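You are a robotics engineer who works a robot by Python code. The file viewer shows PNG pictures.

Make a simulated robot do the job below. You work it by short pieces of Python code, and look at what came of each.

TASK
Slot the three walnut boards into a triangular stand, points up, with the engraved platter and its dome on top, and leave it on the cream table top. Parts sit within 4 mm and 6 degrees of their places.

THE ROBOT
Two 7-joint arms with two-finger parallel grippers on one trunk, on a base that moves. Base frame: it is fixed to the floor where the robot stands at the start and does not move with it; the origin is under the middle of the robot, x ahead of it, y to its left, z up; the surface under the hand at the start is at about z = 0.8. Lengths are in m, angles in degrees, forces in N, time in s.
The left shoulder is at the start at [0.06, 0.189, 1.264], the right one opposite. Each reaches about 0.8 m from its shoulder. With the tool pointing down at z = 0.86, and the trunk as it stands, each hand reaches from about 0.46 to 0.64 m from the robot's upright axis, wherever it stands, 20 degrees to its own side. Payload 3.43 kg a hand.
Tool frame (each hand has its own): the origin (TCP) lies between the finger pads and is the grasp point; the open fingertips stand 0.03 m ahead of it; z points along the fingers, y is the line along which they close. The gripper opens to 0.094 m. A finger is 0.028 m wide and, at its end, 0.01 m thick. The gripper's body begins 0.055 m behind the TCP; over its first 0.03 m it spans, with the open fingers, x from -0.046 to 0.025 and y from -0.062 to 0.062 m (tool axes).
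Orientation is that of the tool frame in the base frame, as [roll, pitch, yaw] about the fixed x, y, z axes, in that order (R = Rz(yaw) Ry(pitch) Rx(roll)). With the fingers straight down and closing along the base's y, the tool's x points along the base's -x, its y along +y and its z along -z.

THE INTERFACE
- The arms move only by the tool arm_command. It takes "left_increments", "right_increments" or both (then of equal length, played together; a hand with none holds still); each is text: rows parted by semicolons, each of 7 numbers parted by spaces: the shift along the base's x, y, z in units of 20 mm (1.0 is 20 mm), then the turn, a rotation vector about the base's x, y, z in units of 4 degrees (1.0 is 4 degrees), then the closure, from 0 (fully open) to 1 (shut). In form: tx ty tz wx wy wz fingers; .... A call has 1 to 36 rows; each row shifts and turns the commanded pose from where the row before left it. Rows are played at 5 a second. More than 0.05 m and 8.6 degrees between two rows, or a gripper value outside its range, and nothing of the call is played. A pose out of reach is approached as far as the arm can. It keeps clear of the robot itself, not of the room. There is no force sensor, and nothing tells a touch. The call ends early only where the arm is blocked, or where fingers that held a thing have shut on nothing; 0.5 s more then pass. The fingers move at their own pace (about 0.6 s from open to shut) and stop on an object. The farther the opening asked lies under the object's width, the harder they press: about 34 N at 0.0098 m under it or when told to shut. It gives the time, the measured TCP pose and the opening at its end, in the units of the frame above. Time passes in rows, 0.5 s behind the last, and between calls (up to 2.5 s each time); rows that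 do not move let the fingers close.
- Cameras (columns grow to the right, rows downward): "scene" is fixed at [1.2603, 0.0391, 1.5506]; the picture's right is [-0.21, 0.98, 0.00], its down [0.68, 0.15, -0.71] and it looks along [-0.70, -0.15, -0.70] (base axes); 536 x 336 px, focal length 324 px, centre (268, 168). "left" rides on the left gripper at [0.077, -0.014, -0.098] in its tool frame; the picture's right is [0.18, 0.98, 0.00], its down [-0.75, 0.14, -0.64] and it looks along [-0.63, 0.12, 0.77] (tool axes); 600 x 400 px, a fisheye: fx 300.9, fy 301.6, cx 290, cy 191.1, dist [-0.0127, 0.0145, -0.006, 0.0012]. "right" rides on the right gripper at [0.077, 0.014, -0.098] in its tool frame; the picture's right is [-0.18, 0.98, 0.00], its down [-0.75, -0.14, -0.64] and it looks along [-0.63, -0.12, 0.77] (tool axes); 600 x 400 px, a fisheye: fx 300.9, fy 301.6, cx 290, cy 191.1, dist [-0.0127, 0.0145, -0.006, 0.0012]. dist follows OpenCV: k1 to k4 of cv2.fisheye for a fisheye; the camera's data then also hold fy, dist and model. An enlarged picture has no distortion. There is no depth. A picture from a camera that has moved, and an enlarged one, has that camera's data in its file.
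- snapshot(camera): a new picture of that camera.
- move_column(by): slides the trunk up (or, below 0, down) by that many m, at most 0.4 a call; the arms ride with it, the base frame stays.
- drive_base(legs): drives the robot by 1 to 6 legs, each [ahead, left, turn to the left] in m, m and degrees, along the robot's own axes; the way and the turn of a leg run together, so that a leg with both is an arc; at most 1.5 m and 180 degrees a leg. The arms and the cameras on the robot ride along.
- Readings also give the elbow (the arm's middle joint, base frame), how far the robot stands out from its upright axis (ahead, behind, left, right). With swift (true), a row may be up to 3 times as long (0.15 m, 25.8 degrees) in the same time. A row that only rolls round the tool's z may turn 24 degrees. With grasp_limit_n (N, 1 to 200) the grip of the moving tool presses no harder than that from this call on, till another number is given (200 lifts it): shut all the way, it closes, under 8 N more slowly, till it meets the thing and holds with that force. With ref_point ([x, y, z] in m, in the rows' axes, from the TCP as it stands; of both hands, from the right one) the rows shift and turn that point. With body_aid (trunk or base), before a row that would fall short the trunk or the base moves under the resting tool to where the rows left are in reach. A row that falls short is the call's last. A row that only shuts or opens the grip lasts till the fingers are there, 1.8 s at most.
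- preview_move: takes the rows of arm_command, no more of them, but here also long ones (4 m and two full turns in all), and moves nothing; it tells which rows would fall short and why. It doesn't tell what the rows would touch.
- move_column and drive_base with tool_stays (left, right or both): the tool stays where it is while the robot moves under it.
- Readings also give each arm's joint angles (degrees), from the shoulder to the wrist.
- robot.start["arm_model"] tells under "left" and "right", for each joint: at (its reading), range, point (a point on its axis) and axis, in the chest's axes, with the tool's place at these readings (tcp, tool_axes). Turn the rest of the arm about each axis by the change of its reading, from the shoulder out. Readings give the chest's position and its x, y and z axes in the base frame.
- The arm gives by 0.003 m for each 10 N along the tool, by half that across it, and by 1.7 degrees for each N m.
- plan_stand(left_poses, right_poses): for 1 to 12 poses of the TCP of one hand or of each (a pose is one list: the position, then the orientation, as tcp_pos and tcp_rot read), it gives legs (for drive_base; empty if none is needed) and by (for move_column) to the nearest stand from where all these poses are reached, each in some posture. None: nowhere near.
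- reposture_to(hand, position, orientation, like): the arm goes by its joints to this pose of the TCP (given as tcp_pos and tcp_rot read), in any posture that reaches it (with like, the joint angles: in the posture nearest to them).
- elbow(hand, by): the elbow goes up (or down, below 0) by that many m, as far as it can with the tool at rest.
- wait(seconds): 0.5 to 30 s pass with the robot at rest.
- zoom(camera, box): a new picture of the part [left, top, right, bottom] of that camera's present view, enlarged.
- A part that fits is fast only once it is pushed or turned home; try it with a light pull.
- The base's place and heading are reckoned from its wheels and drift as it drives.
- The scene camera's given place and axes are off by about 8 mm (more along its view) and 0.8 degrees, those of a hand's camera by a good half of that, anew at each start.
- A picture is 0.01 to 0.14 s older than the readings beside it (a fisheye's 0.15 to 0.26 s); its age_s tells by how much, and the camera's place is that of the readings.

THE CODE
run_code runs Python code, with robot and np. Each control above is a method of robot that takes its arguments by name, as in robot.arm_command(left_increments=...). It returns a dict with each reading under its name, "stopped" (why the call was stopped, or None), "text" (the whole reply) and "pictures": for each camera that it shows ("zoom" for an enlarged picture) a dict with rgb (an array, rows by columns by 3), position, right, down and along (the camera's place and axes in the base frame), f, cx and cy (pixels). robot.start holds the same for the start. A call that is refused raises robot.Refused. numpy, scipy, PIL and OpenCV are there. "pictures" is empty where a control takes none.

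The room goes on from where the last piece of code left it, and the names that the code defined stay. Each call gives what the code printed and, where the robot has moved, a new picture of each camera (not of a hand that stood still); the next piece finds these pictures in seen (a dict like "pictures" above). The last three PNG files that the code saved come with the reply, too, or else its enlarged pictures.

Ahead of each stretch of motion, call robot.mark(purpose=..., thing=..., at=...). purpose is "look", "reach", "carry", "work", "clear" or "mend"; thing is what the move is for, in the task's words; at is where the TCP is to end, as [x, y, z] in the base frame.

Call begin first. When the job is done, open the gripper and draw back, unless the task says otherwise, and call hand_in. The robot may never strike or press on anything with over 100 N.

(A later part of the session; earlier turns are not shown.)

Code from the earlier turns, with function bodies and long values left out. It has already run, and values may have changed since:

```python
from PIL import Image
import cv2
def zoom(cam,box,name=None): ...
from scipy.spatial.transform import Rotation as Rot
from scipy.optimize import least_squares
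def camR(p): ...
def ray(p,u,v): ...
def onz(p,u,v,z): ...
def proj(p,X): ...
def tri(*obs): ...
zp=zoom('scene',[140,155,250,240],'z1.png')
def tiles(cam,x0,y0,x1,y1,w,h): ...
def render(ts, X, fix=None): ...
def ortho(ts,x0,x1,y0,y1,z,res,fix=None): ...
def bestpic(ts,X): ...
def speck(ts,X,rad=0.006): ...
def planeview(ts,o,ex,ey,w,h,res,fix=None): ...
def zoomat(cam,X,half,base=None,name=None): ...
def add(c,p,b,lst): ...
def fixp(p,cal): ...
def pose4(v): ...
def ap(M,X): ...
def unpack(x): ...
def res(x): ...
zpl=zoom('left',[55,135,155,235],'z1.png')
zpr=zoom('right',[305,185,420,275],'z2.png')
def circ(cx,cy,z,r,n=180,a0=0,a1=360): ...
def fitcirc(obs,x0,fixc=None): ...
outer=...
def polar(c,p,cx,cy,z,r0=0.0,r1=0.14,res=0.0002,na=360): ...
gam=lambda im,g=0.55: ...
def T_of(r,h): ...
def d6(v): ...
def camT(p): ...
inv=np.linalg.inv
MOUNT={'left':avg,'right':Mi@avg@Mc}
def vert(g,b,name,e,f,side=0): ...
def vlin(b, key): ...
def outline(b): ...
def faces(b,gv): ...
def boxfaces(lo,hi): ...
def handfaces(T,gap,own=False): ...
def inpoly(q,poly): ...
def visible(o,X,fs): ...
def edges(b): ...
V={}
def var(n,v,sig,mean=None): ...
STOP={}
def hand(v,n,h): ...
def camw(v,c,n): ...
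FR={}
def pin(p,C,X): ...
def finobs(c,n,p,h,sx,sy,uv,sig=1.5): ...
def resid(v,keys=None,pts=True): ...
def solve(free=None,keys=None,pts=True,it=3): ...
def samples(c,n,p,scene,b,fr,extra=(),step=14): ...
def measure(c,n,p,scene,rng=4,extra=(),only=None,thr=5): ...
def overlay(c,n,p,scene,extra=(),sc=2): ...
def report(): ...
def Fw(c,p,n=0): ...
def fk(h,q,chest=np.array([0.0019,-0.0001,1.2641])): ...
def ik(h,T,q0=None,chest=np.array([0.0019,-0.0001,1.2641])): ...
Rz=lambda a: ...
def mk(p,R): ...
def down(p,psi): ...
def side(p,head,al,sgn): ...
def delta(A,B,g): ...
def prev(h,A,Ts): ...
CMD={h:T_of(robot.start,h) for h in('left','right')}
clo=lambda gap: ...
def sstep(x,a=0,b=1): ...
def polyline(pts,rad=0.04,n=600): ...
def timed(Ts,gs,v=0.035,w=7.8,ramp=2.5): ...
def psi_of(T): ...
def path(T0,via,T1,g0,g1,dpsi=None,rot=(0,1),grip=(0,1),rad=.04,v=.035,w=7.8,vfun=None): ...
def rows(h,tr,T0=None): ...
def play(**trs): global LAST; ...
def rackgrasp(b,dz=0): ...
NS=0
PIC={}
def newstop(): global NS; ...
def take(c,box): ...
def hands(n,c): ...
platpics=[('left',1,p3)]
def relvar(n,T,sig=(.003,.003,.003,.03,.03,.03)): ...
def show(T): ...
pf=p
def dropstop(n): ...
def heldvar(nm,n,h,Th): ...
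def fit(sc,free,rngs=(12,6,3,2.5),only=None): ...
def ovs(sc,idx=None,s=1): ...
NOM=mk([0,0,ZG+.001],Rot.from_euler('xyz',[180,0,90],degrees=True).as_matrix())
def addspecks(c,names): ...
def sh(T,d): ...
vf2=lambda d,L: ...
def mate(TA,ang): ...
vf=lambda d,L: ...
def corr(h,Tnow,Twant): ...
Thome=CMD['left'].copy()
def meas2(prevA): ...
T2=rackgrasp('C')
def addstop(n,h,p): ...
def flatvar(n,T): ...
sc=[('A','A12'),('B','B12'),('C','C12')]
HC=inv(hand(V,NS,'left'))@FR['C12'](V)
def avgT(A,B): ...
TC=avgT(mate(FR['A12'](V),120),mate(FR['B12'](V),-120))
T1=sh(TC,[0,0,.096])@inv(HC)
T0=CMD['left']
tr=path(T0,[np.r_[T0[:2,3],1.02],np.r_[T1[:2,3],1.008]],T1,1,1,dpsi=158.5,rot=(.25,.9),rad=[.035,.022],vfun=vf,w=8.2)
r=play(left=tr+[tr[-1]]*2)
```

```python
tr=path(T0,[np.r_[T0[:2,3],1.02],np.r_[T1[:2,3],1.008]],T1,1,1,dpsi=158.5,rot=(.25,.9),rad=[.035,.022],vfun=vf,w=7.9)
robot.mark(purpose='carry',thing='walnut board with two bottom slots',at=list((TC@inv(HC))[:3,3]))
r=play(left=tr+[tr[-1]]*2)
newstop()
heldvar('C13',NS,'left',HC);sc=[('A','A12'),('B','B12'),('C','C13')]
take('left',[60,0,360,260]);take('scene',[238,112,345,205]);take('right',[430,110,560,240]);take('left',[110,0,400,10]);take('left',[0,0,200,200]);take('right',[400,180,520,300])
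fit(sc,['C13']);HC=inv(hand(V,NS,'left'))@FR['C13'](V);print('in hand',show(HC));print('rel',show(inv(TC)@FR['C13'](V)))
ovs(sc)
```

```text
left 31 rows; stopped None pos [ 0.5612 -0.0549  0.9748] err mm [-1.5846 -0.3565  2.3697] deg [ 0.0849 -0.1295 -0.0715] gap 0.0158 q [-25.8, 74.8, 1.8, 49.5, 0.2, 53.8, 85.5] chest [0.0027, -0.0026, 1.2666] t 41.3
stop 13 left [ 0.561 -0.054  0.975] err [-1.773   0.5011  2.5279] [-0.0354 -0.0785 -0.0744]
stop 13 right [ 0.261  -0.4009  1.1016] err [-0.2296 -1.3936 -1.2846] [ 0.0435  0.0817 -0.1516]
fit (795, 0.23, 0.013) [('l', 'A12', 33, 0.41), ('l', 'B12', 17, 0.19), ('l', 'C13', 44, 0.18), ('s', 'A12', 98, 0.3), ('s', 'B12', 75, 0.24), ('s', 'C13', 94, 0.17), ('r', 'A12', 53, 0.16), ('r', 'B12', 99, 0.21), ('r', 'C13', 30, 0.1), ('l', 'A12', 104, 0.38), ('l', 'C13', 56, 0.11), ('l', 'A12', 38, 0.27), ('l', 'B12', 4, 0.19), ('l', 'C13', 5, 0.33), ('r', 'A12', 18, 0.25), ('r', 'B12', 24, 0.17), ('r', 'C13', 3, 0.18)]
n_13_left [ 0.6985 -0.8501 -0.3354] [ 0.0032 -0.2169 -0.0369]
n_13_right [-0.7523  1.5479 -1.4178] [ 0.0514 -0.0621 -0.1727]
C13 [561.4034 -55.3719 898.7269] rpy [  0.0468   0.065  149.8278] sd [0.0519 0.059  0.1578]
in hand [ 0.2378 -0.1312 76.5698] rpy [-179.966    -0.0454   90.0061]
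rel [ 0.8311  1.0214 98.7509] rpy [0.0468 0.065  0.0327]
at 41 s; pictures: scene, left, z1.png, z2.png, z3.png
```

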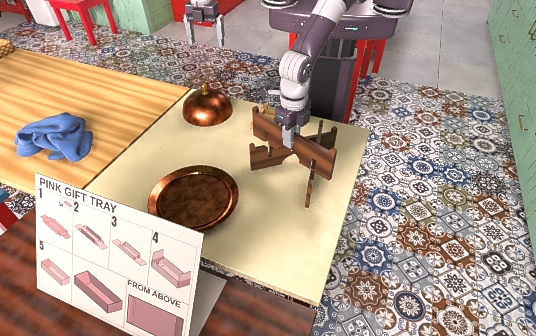

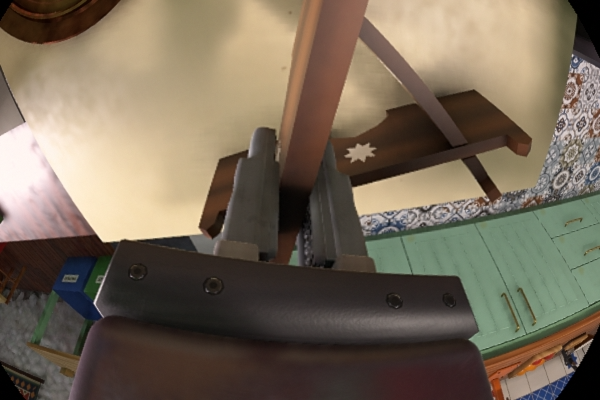

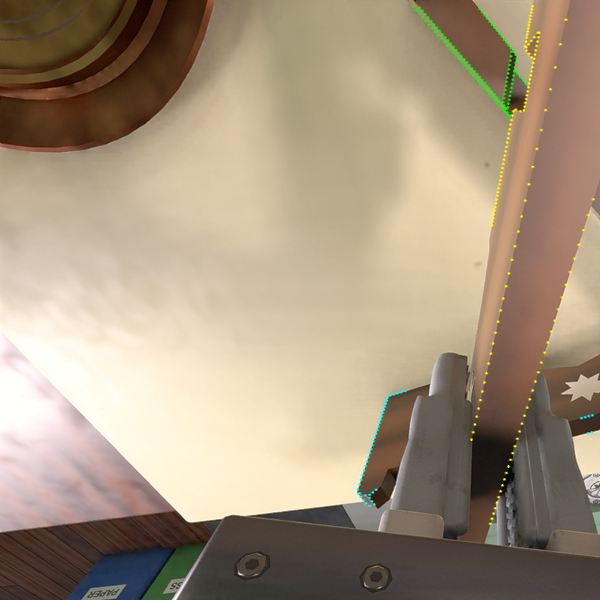

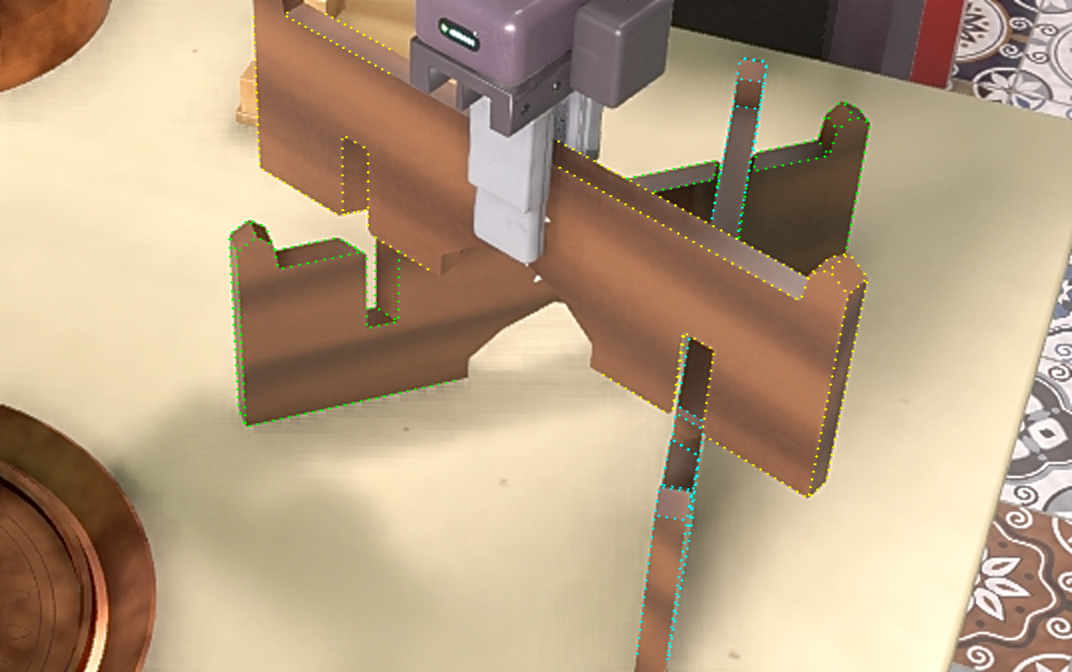

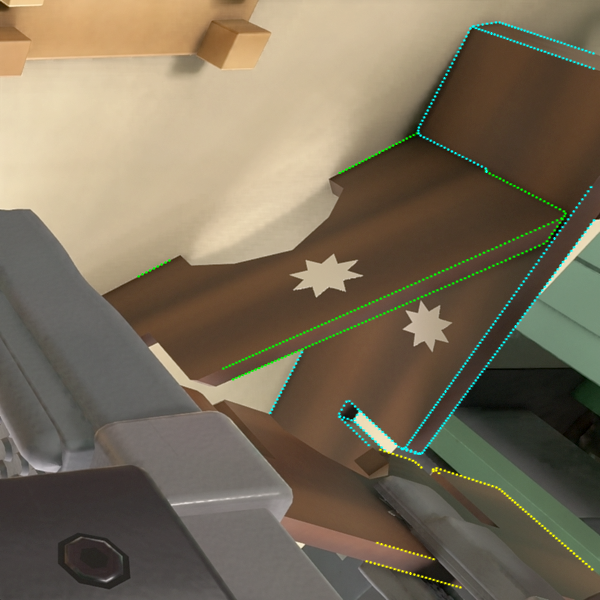

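```python
T1=corr('left',FR['C13'](V),sh(TC,[0,0,.096]))
tr=[(sh(T1,[0,0,-d]),1.) for d in (0,.002,.005,.01,.018,.028,.037,.043,.045)]
robot.mark(purpose='work',thing='walnut board with two bottom slots',at=list(T1[:3,3]-[0,0,.096]))
r=play(left=tr+[tr[-1]])
def meas3(pa,pb):
    newstop();a,b,c=f'A{NS}',f'B{NS}',f'C{NS}'
    heldvar(c,NS,'left',HC);flatvar(a,FR[pa](V));flatvar(b,FR[pb](V));sc=[('A',a),('B',b),('C',c)]
    take('left',[60,0,360,260]);take('scene',[238,112,345,205]);take('right',[430,110,560,240]);take('left',[110,0,400,10]);take('left',[320,0,590,270]);take('right',[400,180,520,300])
    fit(sc,[a,b,c]);print('in hand',show(inv(hand(V,NS,'left'))@FR[c](V)))
    print('relA',show(inv(mate(FR[a](V),120))@FR[c](V)));print('relB',show(inv(mate(FR[b](V),-120))@FR[c](V)));return sc
sc=meas3('A12','B12');ovs(sc,[4,1,3])
```

```text
left 10 rows; stopped None pos [ 0.5619 -0.0537  0.9276] err mm [-2.1591  0.4737  2.9204] deg [-0.0747 -0.1118 -0.0388] gap 0.0158 q [-25.7, 82.6, 1.3, 43.5, 0.2, 52.4, 85.3] chest [0.0027, -0.0025, 1.2665] t 43.6
stop 14 left [ 0.5617 -0.0537  0.9269] err [-2.3403  0.4738  2.2111] [-0.1289 -0.0186 -0.0924]
stop 14 right [ 0.261  -0.4007  1.1018] err [-0.2323 -1.2156 -1.0834] [ 0.0335  0.0828 -0.1552]
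fit (889, 0.23, 0.009) [('l', 'A14', 33, 0.33), ('l', 'B14', 7, 0.44), ('l', 'C14', 39, 0.16), ('s', 'A14', 94, 0.23), ('s', 'B14', 76, 0.35), ('s', 'C14', 92, 0.19), ('r', 'A14', 45, 0.21), ('r', 'B14', 74, 0.2), ('r', 'C14', 14, 0.11), ('l', 'A14', 108, 0.46), ('l', 'C14', 50, 0.14), ('l', 'A14', 107, 0.28), ('l', 'B14', 63, 0.4), ('l', 'C14', 61, 0.23), ('r', 'A14', 13, 0.21), ('r', 'B14', 4, 0.23), ('r', 'C14', 9, 0.2)]
n_14_left [ 0.135  -0.2992 -0.4134] [ 0.2733 -0.457   0.0243]
n_14_right [-0.6108  1.071  -0.1662] [-0.0278 -0.0925 -0.1654]
A14 [477.8458 -54.8081 799.976 ] rpy [ 0.      0.     29.7351] sd [0.1097 0.0676 0.5896]
B14 [520.4889  19.3622 799.976 ] rpy [  0.       0.     -90.0904] sd [0.1356 0.0686 0.598 ]
C14 [562.132  -54.1749 850.2269] rpy [  0.0558   0.2577 149.7862] sd [0.058  0.064  0.1524]
in hand [ 0.2889 -0.0006 77.0777] rpy [-179.7811   -0.0375   89.936 ]
relA [ 1.1329 -0.527  50.2509] rpy [0.0558 0.2577 0.051 ]
relB [ 0.7122  0.2485 50.2509] rpy [ 0.0558  0.2577 -0.1234]
at 44 s; pictures: scene, left, z1.png, z2.png, z3.png
```

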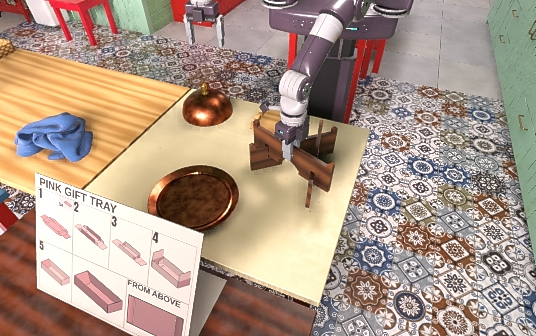

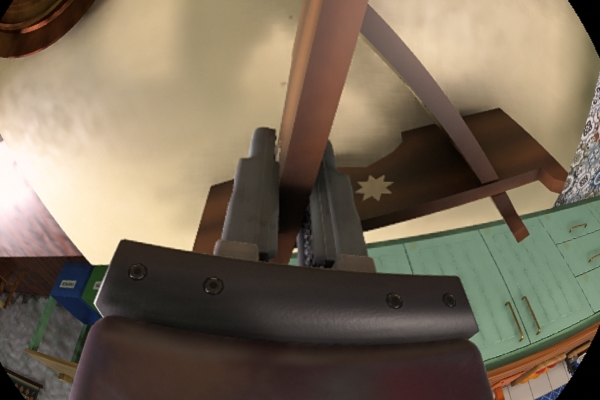

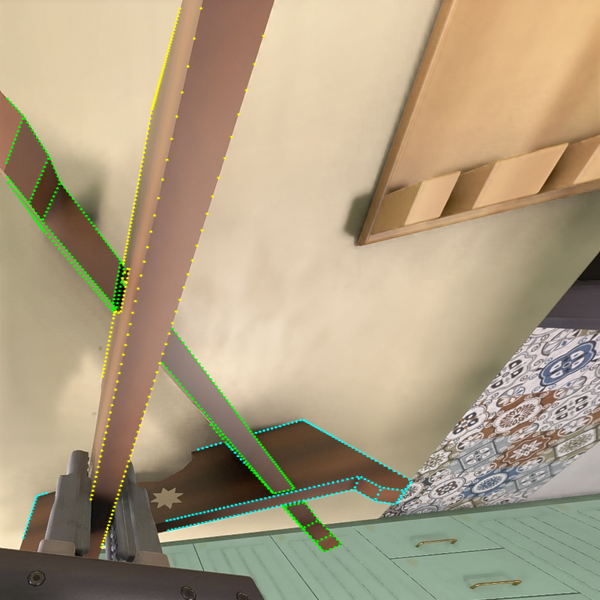

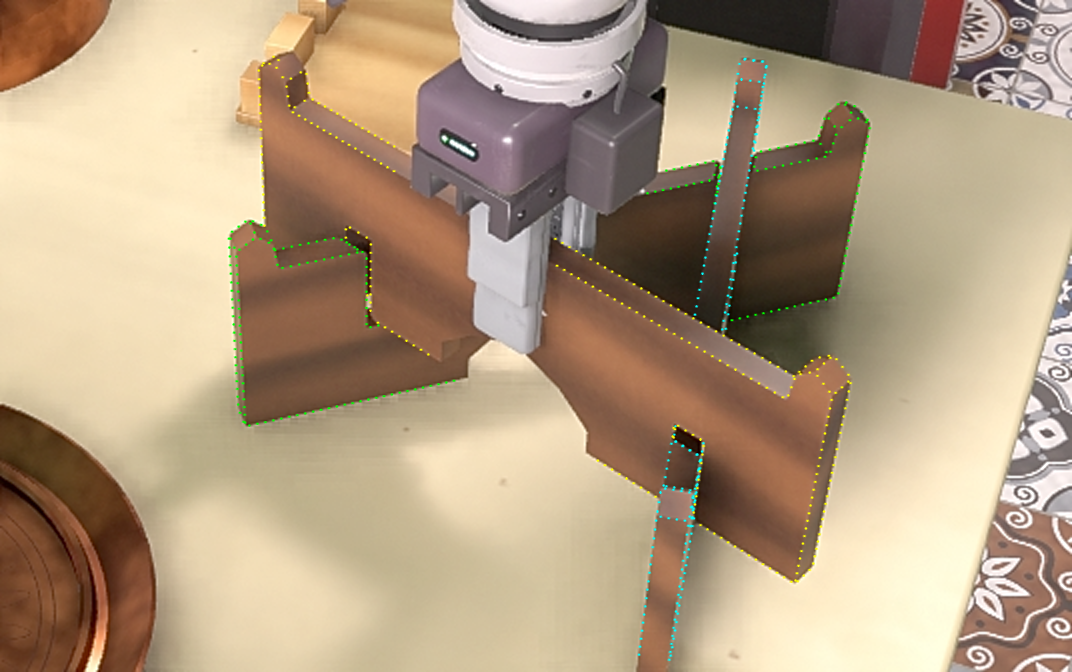

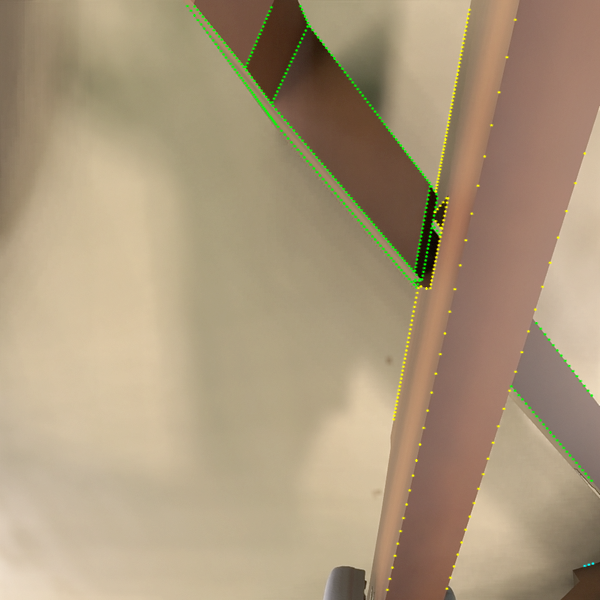

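```python
T1=sh(CMD['left'],-.001*TC[:3,0])
tr=[(sh(T1,[0,0,-d]),1.) for d in (.002,.005,.009,.015,.024,.033,.041,.047,.051,.054)]
r=play(left=tr+[tr[-1]])
sc=meas3('A14','B14');ovs(sc,[4,1,2])
```

```text
left 11 rows; stopped None pos [ 0.5646 -0.0537  0.8757] err mm [-0.3233  0.9768  5.0204] deg [-0.0385 -0.2485 -0.0387] gap 0.0158 q [-25.6, 96.6, -5.4, 33.6, 0.2, 55.0, 85.2] chest [0.0014, -0.0019, 1.264] t 45.9
stop 15 left [ 0.5637 -0.0539  0.8768] err [-1.2522  0.7844  6.1565] [-0.1372 -0.1444 -0.0437]
stop 15 right [ 0.2607 -0.3997  1.1025] err [-0.4802 -0.2398 -0.4326] [ 0.016   0.1228 -0.0766]
fit (864, 0.16, 0.007) [('l', 'A15', 36, 0.1), ('l', 'B15', 3, 0.22), ('l', 'C15', 27, 0.13), ('s', 'A15', 93, 0.23), ('s', 'B15', 82, 0.23), ('s', 'C15', 77, 0.15), ('r', 'A15', 61, 0.21), ('r', 'B15', 67, 0.18), ('r', 'C15', 3, 0.03), ('l', 'A15', 108, 0.1), ('l', 'C15', 29, 0.17), ('l', 'A15', 137, 0.15), ('l', 'B15', 61, 0.12), ('l', 'C15', 50, 0.17), ('r', 'A15', 26, 0.21), ('r', 'C15', 4, 0.12)]
n_15_left [-0.2932 -0.8931  0.3334] [-0.0647 -0.0326 -0.0064]
n_15_right [-0.0159 -0.2565 -0.3923] [-0.0527 -0.0847 -0.0462]
A15 [478.7005 -54.498  799.976 ] rpy [ 0.      0.     30.0959] sd [0.1109 0.0681 0.5986]
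B15 [521.4283  19.0306 799.976 ] rpy [  0.       0.     -90.1206] sd [0.1326 0.067  0.5755]
C15 [564.4231 -54.4001 800.137 ] rpy [  0.0028  -0.0161 149.8574] sd [0.0755 0.0788 0.1584]
in hand [ 0.0789 -0.0187 76.3662] rpy [179.7978   0.0108  89.9438]
relA [-0.6486 -0.3219  0.161 ] rpy [ 0.0028 -0.0161 -0.2385]
relB [-0.4262 -0.5602  0.161 ] rpy [ 0.0028 -0.0161 -0.0221]
at 46 s; pictures: scene, left, z1.png, z2.png, z3.png
```

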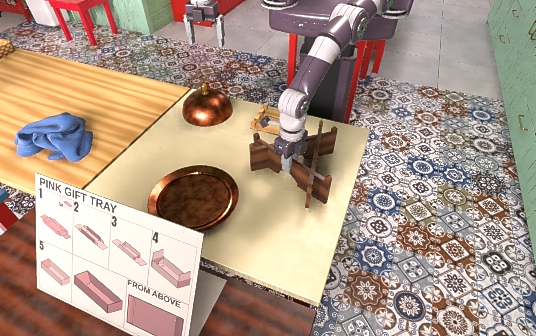

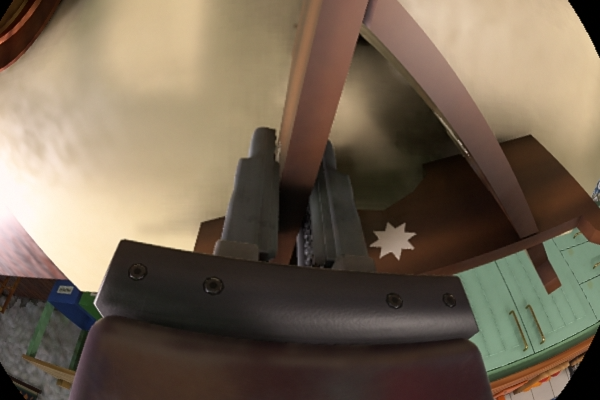

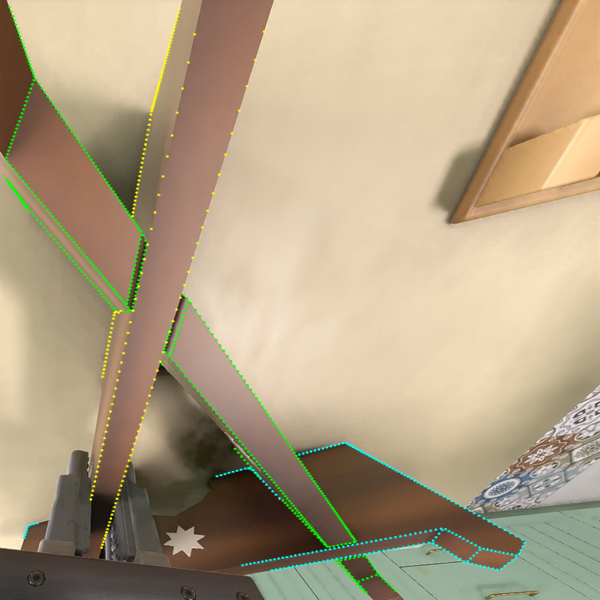

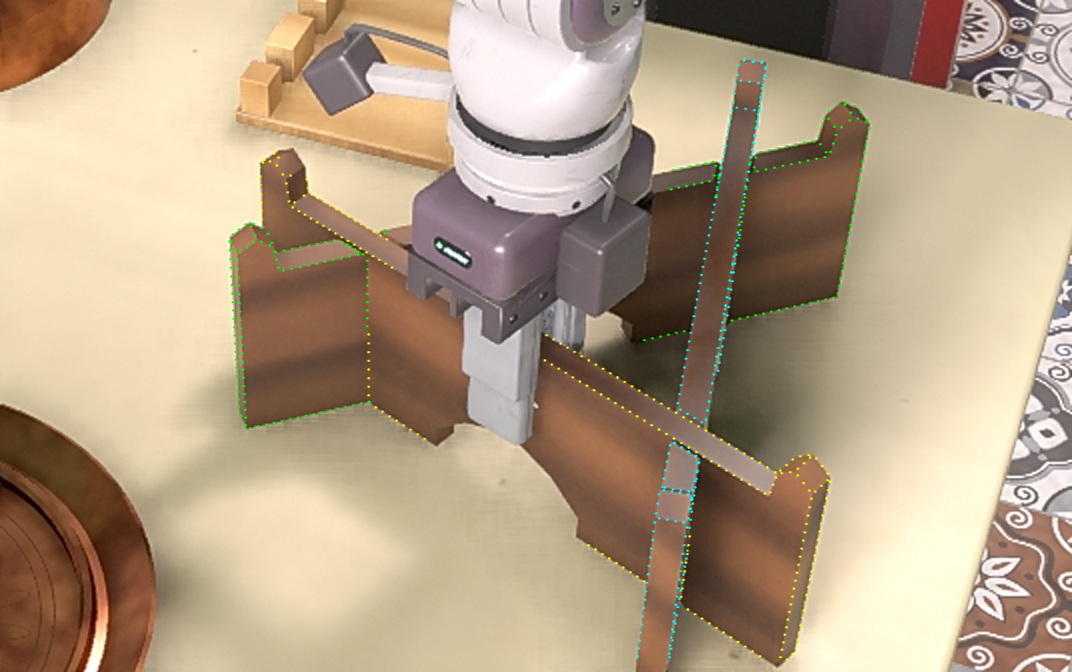

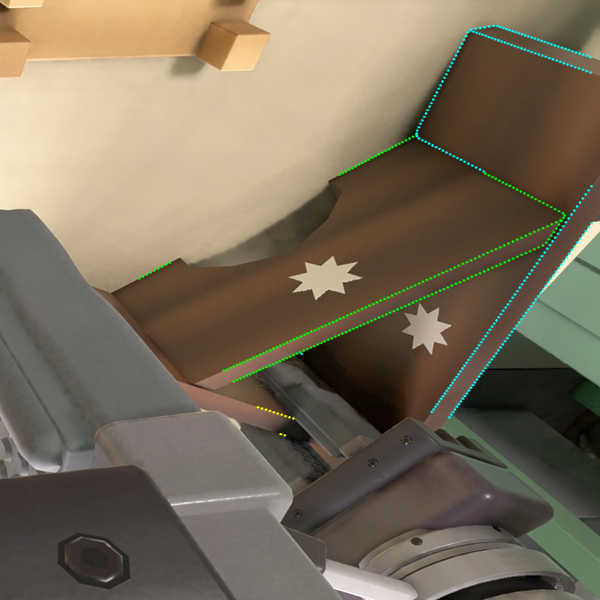

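```python
platpics=[('left',1,platpics[0][2]),('scene',0,zp),('left',0,zpl),('right',0,zpr),('left',13,PIC[13][0][1]),('left',7,PIC[7][0][1])]
def edgesearch(p,q,nr,rng,thr=5):
    im=cv2.GaussianBlur((255*(p['rgb']/255.)**0.75).astype(np.float32),(0,0),0.6)
    s=np.arange(-rng-1,rng+1.01,.25);tg=np.c_[nr[:,1],-nr[:,0]];pr=0
    for a in(-2,-1,0,1,2):
        P=(q[:,None]+a*tg[:,None]+s[None,:,None]*nr[:,None]-.5).astype(np.float32)
        pr=pr+cv2.remap(im,P[...,0],P[...,1],cv2.INTER_CUBIC,borderMode=cv2.BORDER_REPLICATE)/5
    g=np.linalg.norm(pr[:,4:]-pr[:,:-4],axis=2);ss=s[2:-2]
    pk=np.zeros_like(g,bool);pk[:,1:-1]=(g[:,1:-1]>=g[:,:-2])&(g[:,1:-1]>g[:,2:])&(g[:,1:-1]>thr)
    sc=np.where(pk,np.sqrt(g)*np.exp(-(ss/rng)**2),0);return ss[sc.argmax(1)],sc.max(1)>0
xo,ro=fitcirc([(c,p,[q for q in pts if q!=(110,140)]) for c,p,pts in outer],[0.82,0.13,0.7,-0.31]);print(xo,ro)
def polar2(c,n,p,cx,cy,z,r0,r1,res,na=360):
    a=np.radians(np.arange(na)*360/na);r=np.arange(r0,r1,res);A,Rr=np.meshgrid(a,r)
    return render([Fw(c,p,n)],np.dstack([cx+Rr*np.cos(A),cy+Rr*np.sin(A),np.full_like(A,z)]))
im=gam(np.hstack([polar2(c,n,p,xo[2],xo[3],.802,0.075,0.16,0.0001) for c,n,p in [platpics[i] for i in(1,0,2,4)]]))
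Image.fromarray(im).save('z1.png')
Image.fromarray(gam(PIC[13][0][1]['rgb'][:200,:260])).resize((1300,1000),Image.BICUBIC).save('z2.png')
Image.fromarray(gam(platpics[0][2]['rgb'][110:450,20:580])).resize((1680,1020),Image.BICUBIC).save('z3.png')
```

```text
[ 0.814   0.1334  0.7109 -0.3135] [ 2.3 -0.4 -1.1 -2.2 -2.7  1.1  0.9  0.7  1.2 -0.4 -0.1  1.9  0.9  0.6 -2.9]
at 46 s; pictures: z1.png, z2.png, z3.png
```

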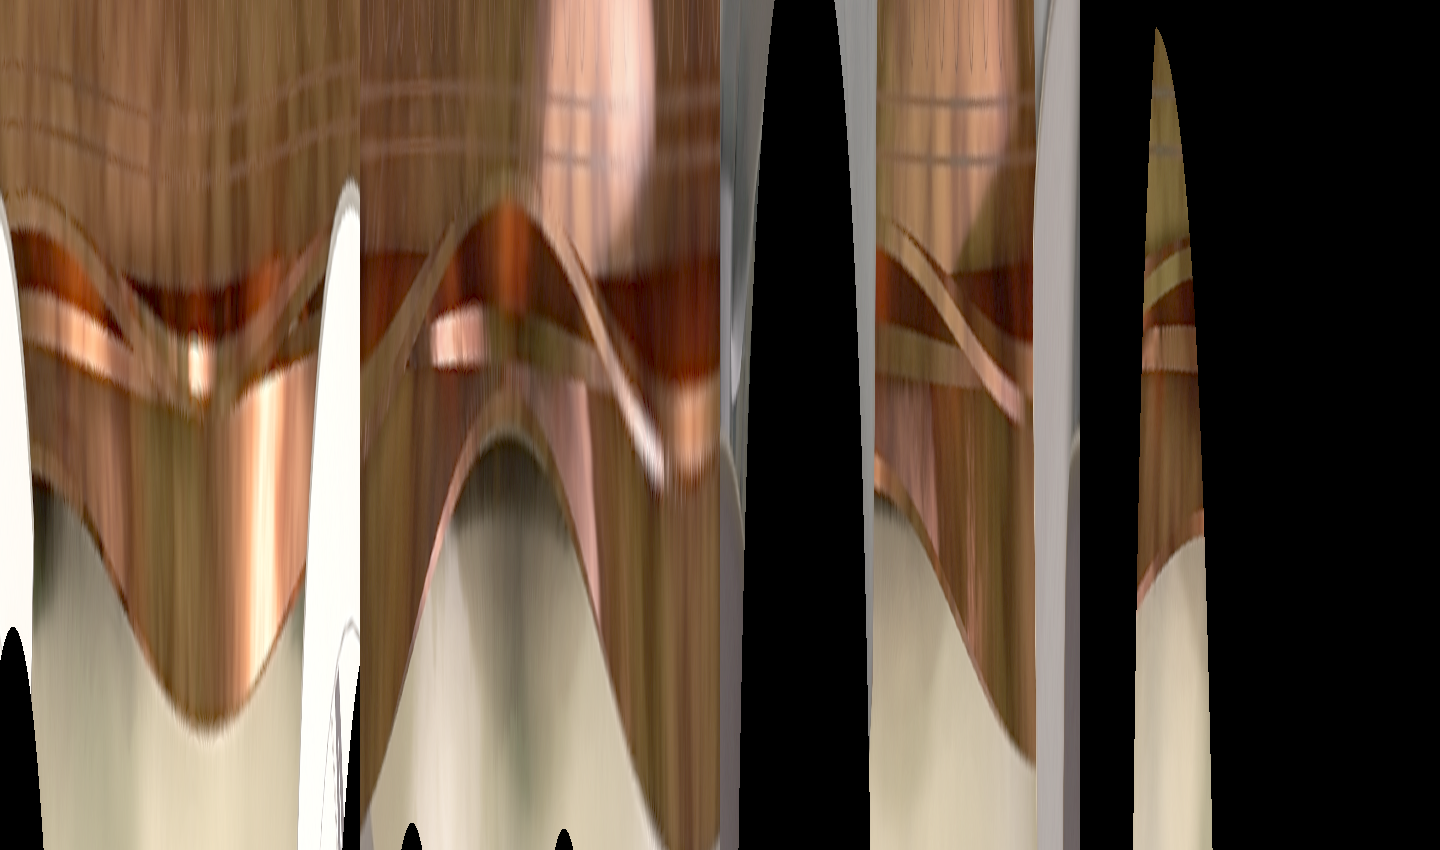

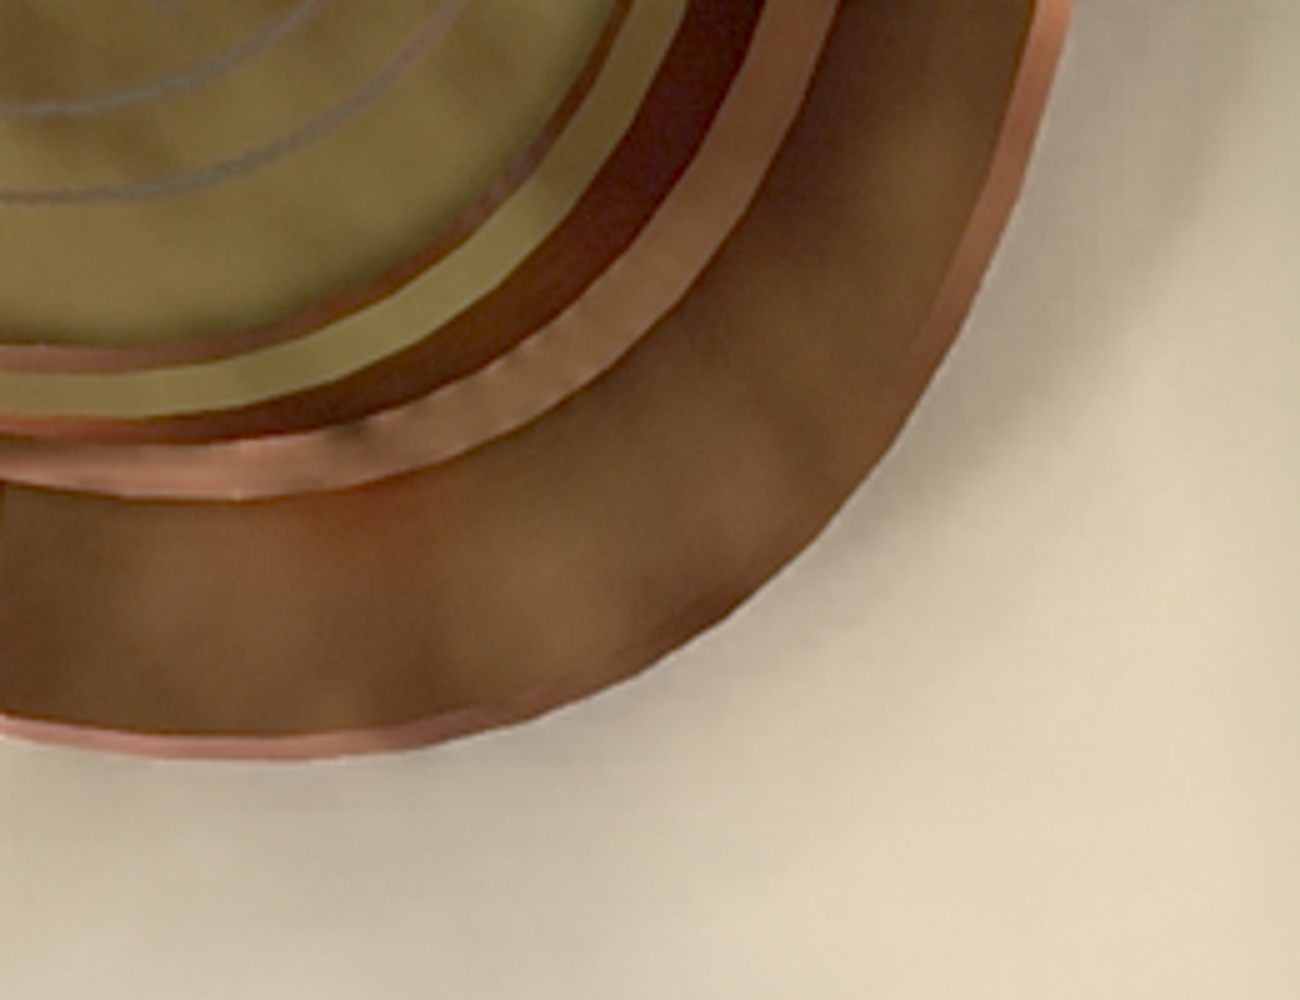

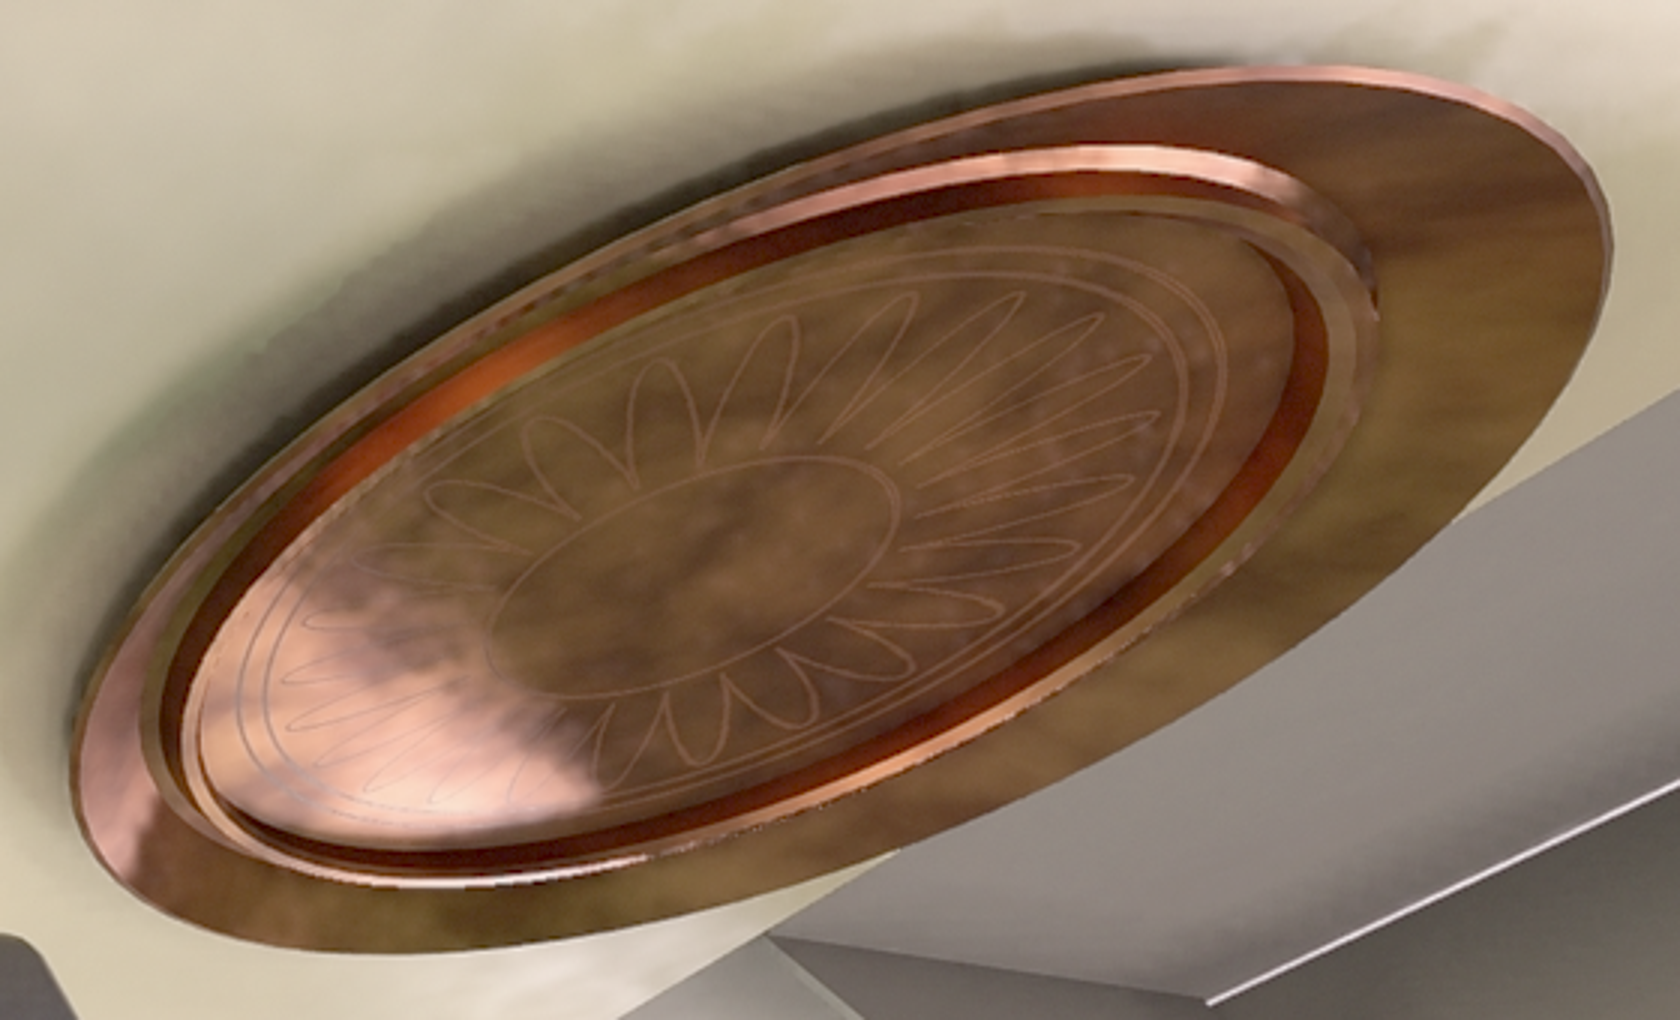

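```python
PROF={'rib':[.101,.004,'far'],'rit':[.1015,.009,'far'],'rot':[.106,.011,'near'],'rob':[.107,.004,'near'],'rin':[.112,.004,'near+'],'top':[.1325,.016,'all'],'out':[.134,.0135,'near']}
def plat_obs(pics,T,rng,names=None,occl=None):
    O=[]
    for c,n,p in pics:
        C=camw(V,c,n);o=ap(inv(T),C[:3,3]);a=np.radians(np.arange(0,360,3.));u=np.c_[np.cos(a),np.sin(a)]
        for k in names or PROF:
            r,z,w=PROF[k];d=o[:2]-r*u;cs=(d*u).sum(1)/np.linalg.norm(d,axis=1)
            m={'far':cs<-.3,'near':cs>.35,'near+':cs>-.1,'all':(cs>.35)|(cs<-.6)}[w]
            X=ap(T,np.c_[r*u,np.full(len(a),z)]);q=pin(p,C,X);tg=np.roll(q,-1,0)-np.roll(q,1,0);tg/=np.linalg.norm(tg,axis=1)[:,None];nr=np.c_[-tg[:,1],tg[:,0]]
            h,wd,_=p['rgb'].shape;m&=(q[:,0]>6)&(q[:,0]<wd-6)&(q[:,1]>6)&(q[:,1]<h-6)&((X-C[:3,3])@C[:3,2]>.02)
            if p is zp: m&=~((q[:,1]>195+q[:,0]*.36)&(q[:,0]<312))
            m[m]=visible(C[:3,3],X[m],occl(n,c) if occl else [f for h in('left','right') for f in handfaces(hand(V,n,h),.094 if n==0 else .03,own=(c==h))])
            if m.sum()<2: continue
            off,ok=edgesearch(p,q[m],nr[m],rng)
            O.append((p,C,k,u[m][ok],nr[m][ok],((q[m]*nr[m]).sum(1)+off)[ok]))
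    return O
def plat_res(O,T,prof): return np.concatenate([(pin(p,C,ap(T,np.c_[prof[k][0]*u,np.full(len(u),prof[k][1])]))*nr).sum(1)-off for p,C,k,u,nr,off in O])
def plat_ov(c,n,p,T,s=2):
    im=cv2.resize(gam(p['rgb'],.6),None,fx=s,fy=s,interpolation=cv2.INTER_CUBIC);C=camw(V,c,n)
    for k,col in (('top',(0,255,0)),('out',(0,255,255)),('rin',(255,255,0)),('rot',(255,0,255)),('rib',(80,80,255))):
        X=ap(T,circ(0,0,PROF[k][1],PROF[k][0],180))
        for u,v in pin(p,C,X[(X-C[:3,3])@C[:3,2]>.02]): cv2.circle(im,(int((u*s-.5)*16),int((v*s-.5)*16)),12,col,-1,cv2.LINE_AA,4)
    return im
PC=np.array([.7105,-.3142]);ZT=V['zt'][0]
for rng in(3,2.5,2,1.5):
    O=plat_obs(platpics,pose4([*PC,ZT,0]),rng)
    s=least_squares(lambda x:plat_res(O,pose4([*x[:2],ZT,0]),dict(zip(PROF,x[2:].reshape(-1,2)))),np.r_[PC,np.ravel([v[:2] for v in PROF.values()])],loss='cauchy',f_scale=.7,x_scale=.001)
    PC=s.x[:2]
    for k,v in zip(PROF,s.x[2:].reshape(-1,2)): PROF[k][:2]=v
    print(PC,np.median(abs(s.fun)),{k:np.round(np.array(v[:2])*1000,1).tolist() for k,v in PROF.items()})
TP=pose4([*PC,ZT,0])
Image.fromarray(plat_ov(*platpics[0],TP,3)[330:1350]).save('z1.png')
Image.fromarray(plat_ov(*platpics[1],TP,3)).save('z2.png')
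Image.fromarray(plat_ov(*platpics[4],TP,4)[:700,:1000]).save('z3.png')
# finger profile near the tip, in tool coordinates
Cl=MOUNT['left']@d6(V['cal_left'])
for xs in (.0136,.010):
  print([np.round((lambda d:Cl[:3,3]+d*(xs-Cl[0,3])/d[0])(Cl[:3,:3]@[(u/2-pf['cx'])/pf['f'],(v/2-pf['cy'])/pf['f'],1])[1:]*1000,1).tolist() for u,v in[(394,210),(389,158),(340,148),(290,141),(250,150),(228,178),(205,260),(188,365),(120,368),(412,420)]])
```

```text
[ 0.709  -0.3135] 0.22707338801740207 {'rib': [101.1, 2.8], 'rit': [101.4, 8.3], 'rot': [106.0, 10.6], 'rob': [107.5, 4.3], 'rin': [112.1, 3.8], 'top': [131.3, 16.2], 'out': [132.8, 14.4]}
[ 0.7089 -0.3135] 0.1909339743758096 {'rib': [101.2, 2.5], 'rit': [101.2, 8.4], 'rot': [106.2, 10.8], 'rob': [107.9, 4.8], 'rin': [112.1, 3.9], 'top': [131.0, 15.9], 'out': [132.8, 14.5]}
[ 0.7089 -0.3135] 0.2422608459252018 {'rib': [101.2, 2.5], 'rit': [101.2, 8.4], 'rot': [106.2, 10.8], 'rob': [107.9, 4.7], 'rin': [112.1, 3.9], 'top': [131.0, 15.9], 'out': [132.8, 14.4]}
[ 0.7089 -0.3135] 0.24597383396356065 {'rib': [101.2, 2.5], 'rit': [101.2, 8.4], 'rot': [106.2, 10.8], 'rob': [107.9, 4.8], 'rin': [112.1, 3.9], 'top': [131.0, 15.9], 'out': [132.8, 14.4]}
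[[-10.5, 23.0], [-11.2, 29.8], [-14.5, 30.0], [-17.8, 29.7], [-20.2, 27.6], [-21.3, 23.5], [-21.6, 13.2], [-21.3, 1.9], [-24.9, 0.5], [-8.5, -0.0]]
[[-10.2, 29.4], [-10.9, 36.5], [-14.4, 36.7], [-17.9, 36.5], [-20.5, 34.2], [-21.5, 29.9], [-21.9, 19.1], [-21.6, 7.2], [-25.4, 5.8], [-8.1, 5.2]]
at 46 s; pictures: z1.png, z2.png, z3.png
```

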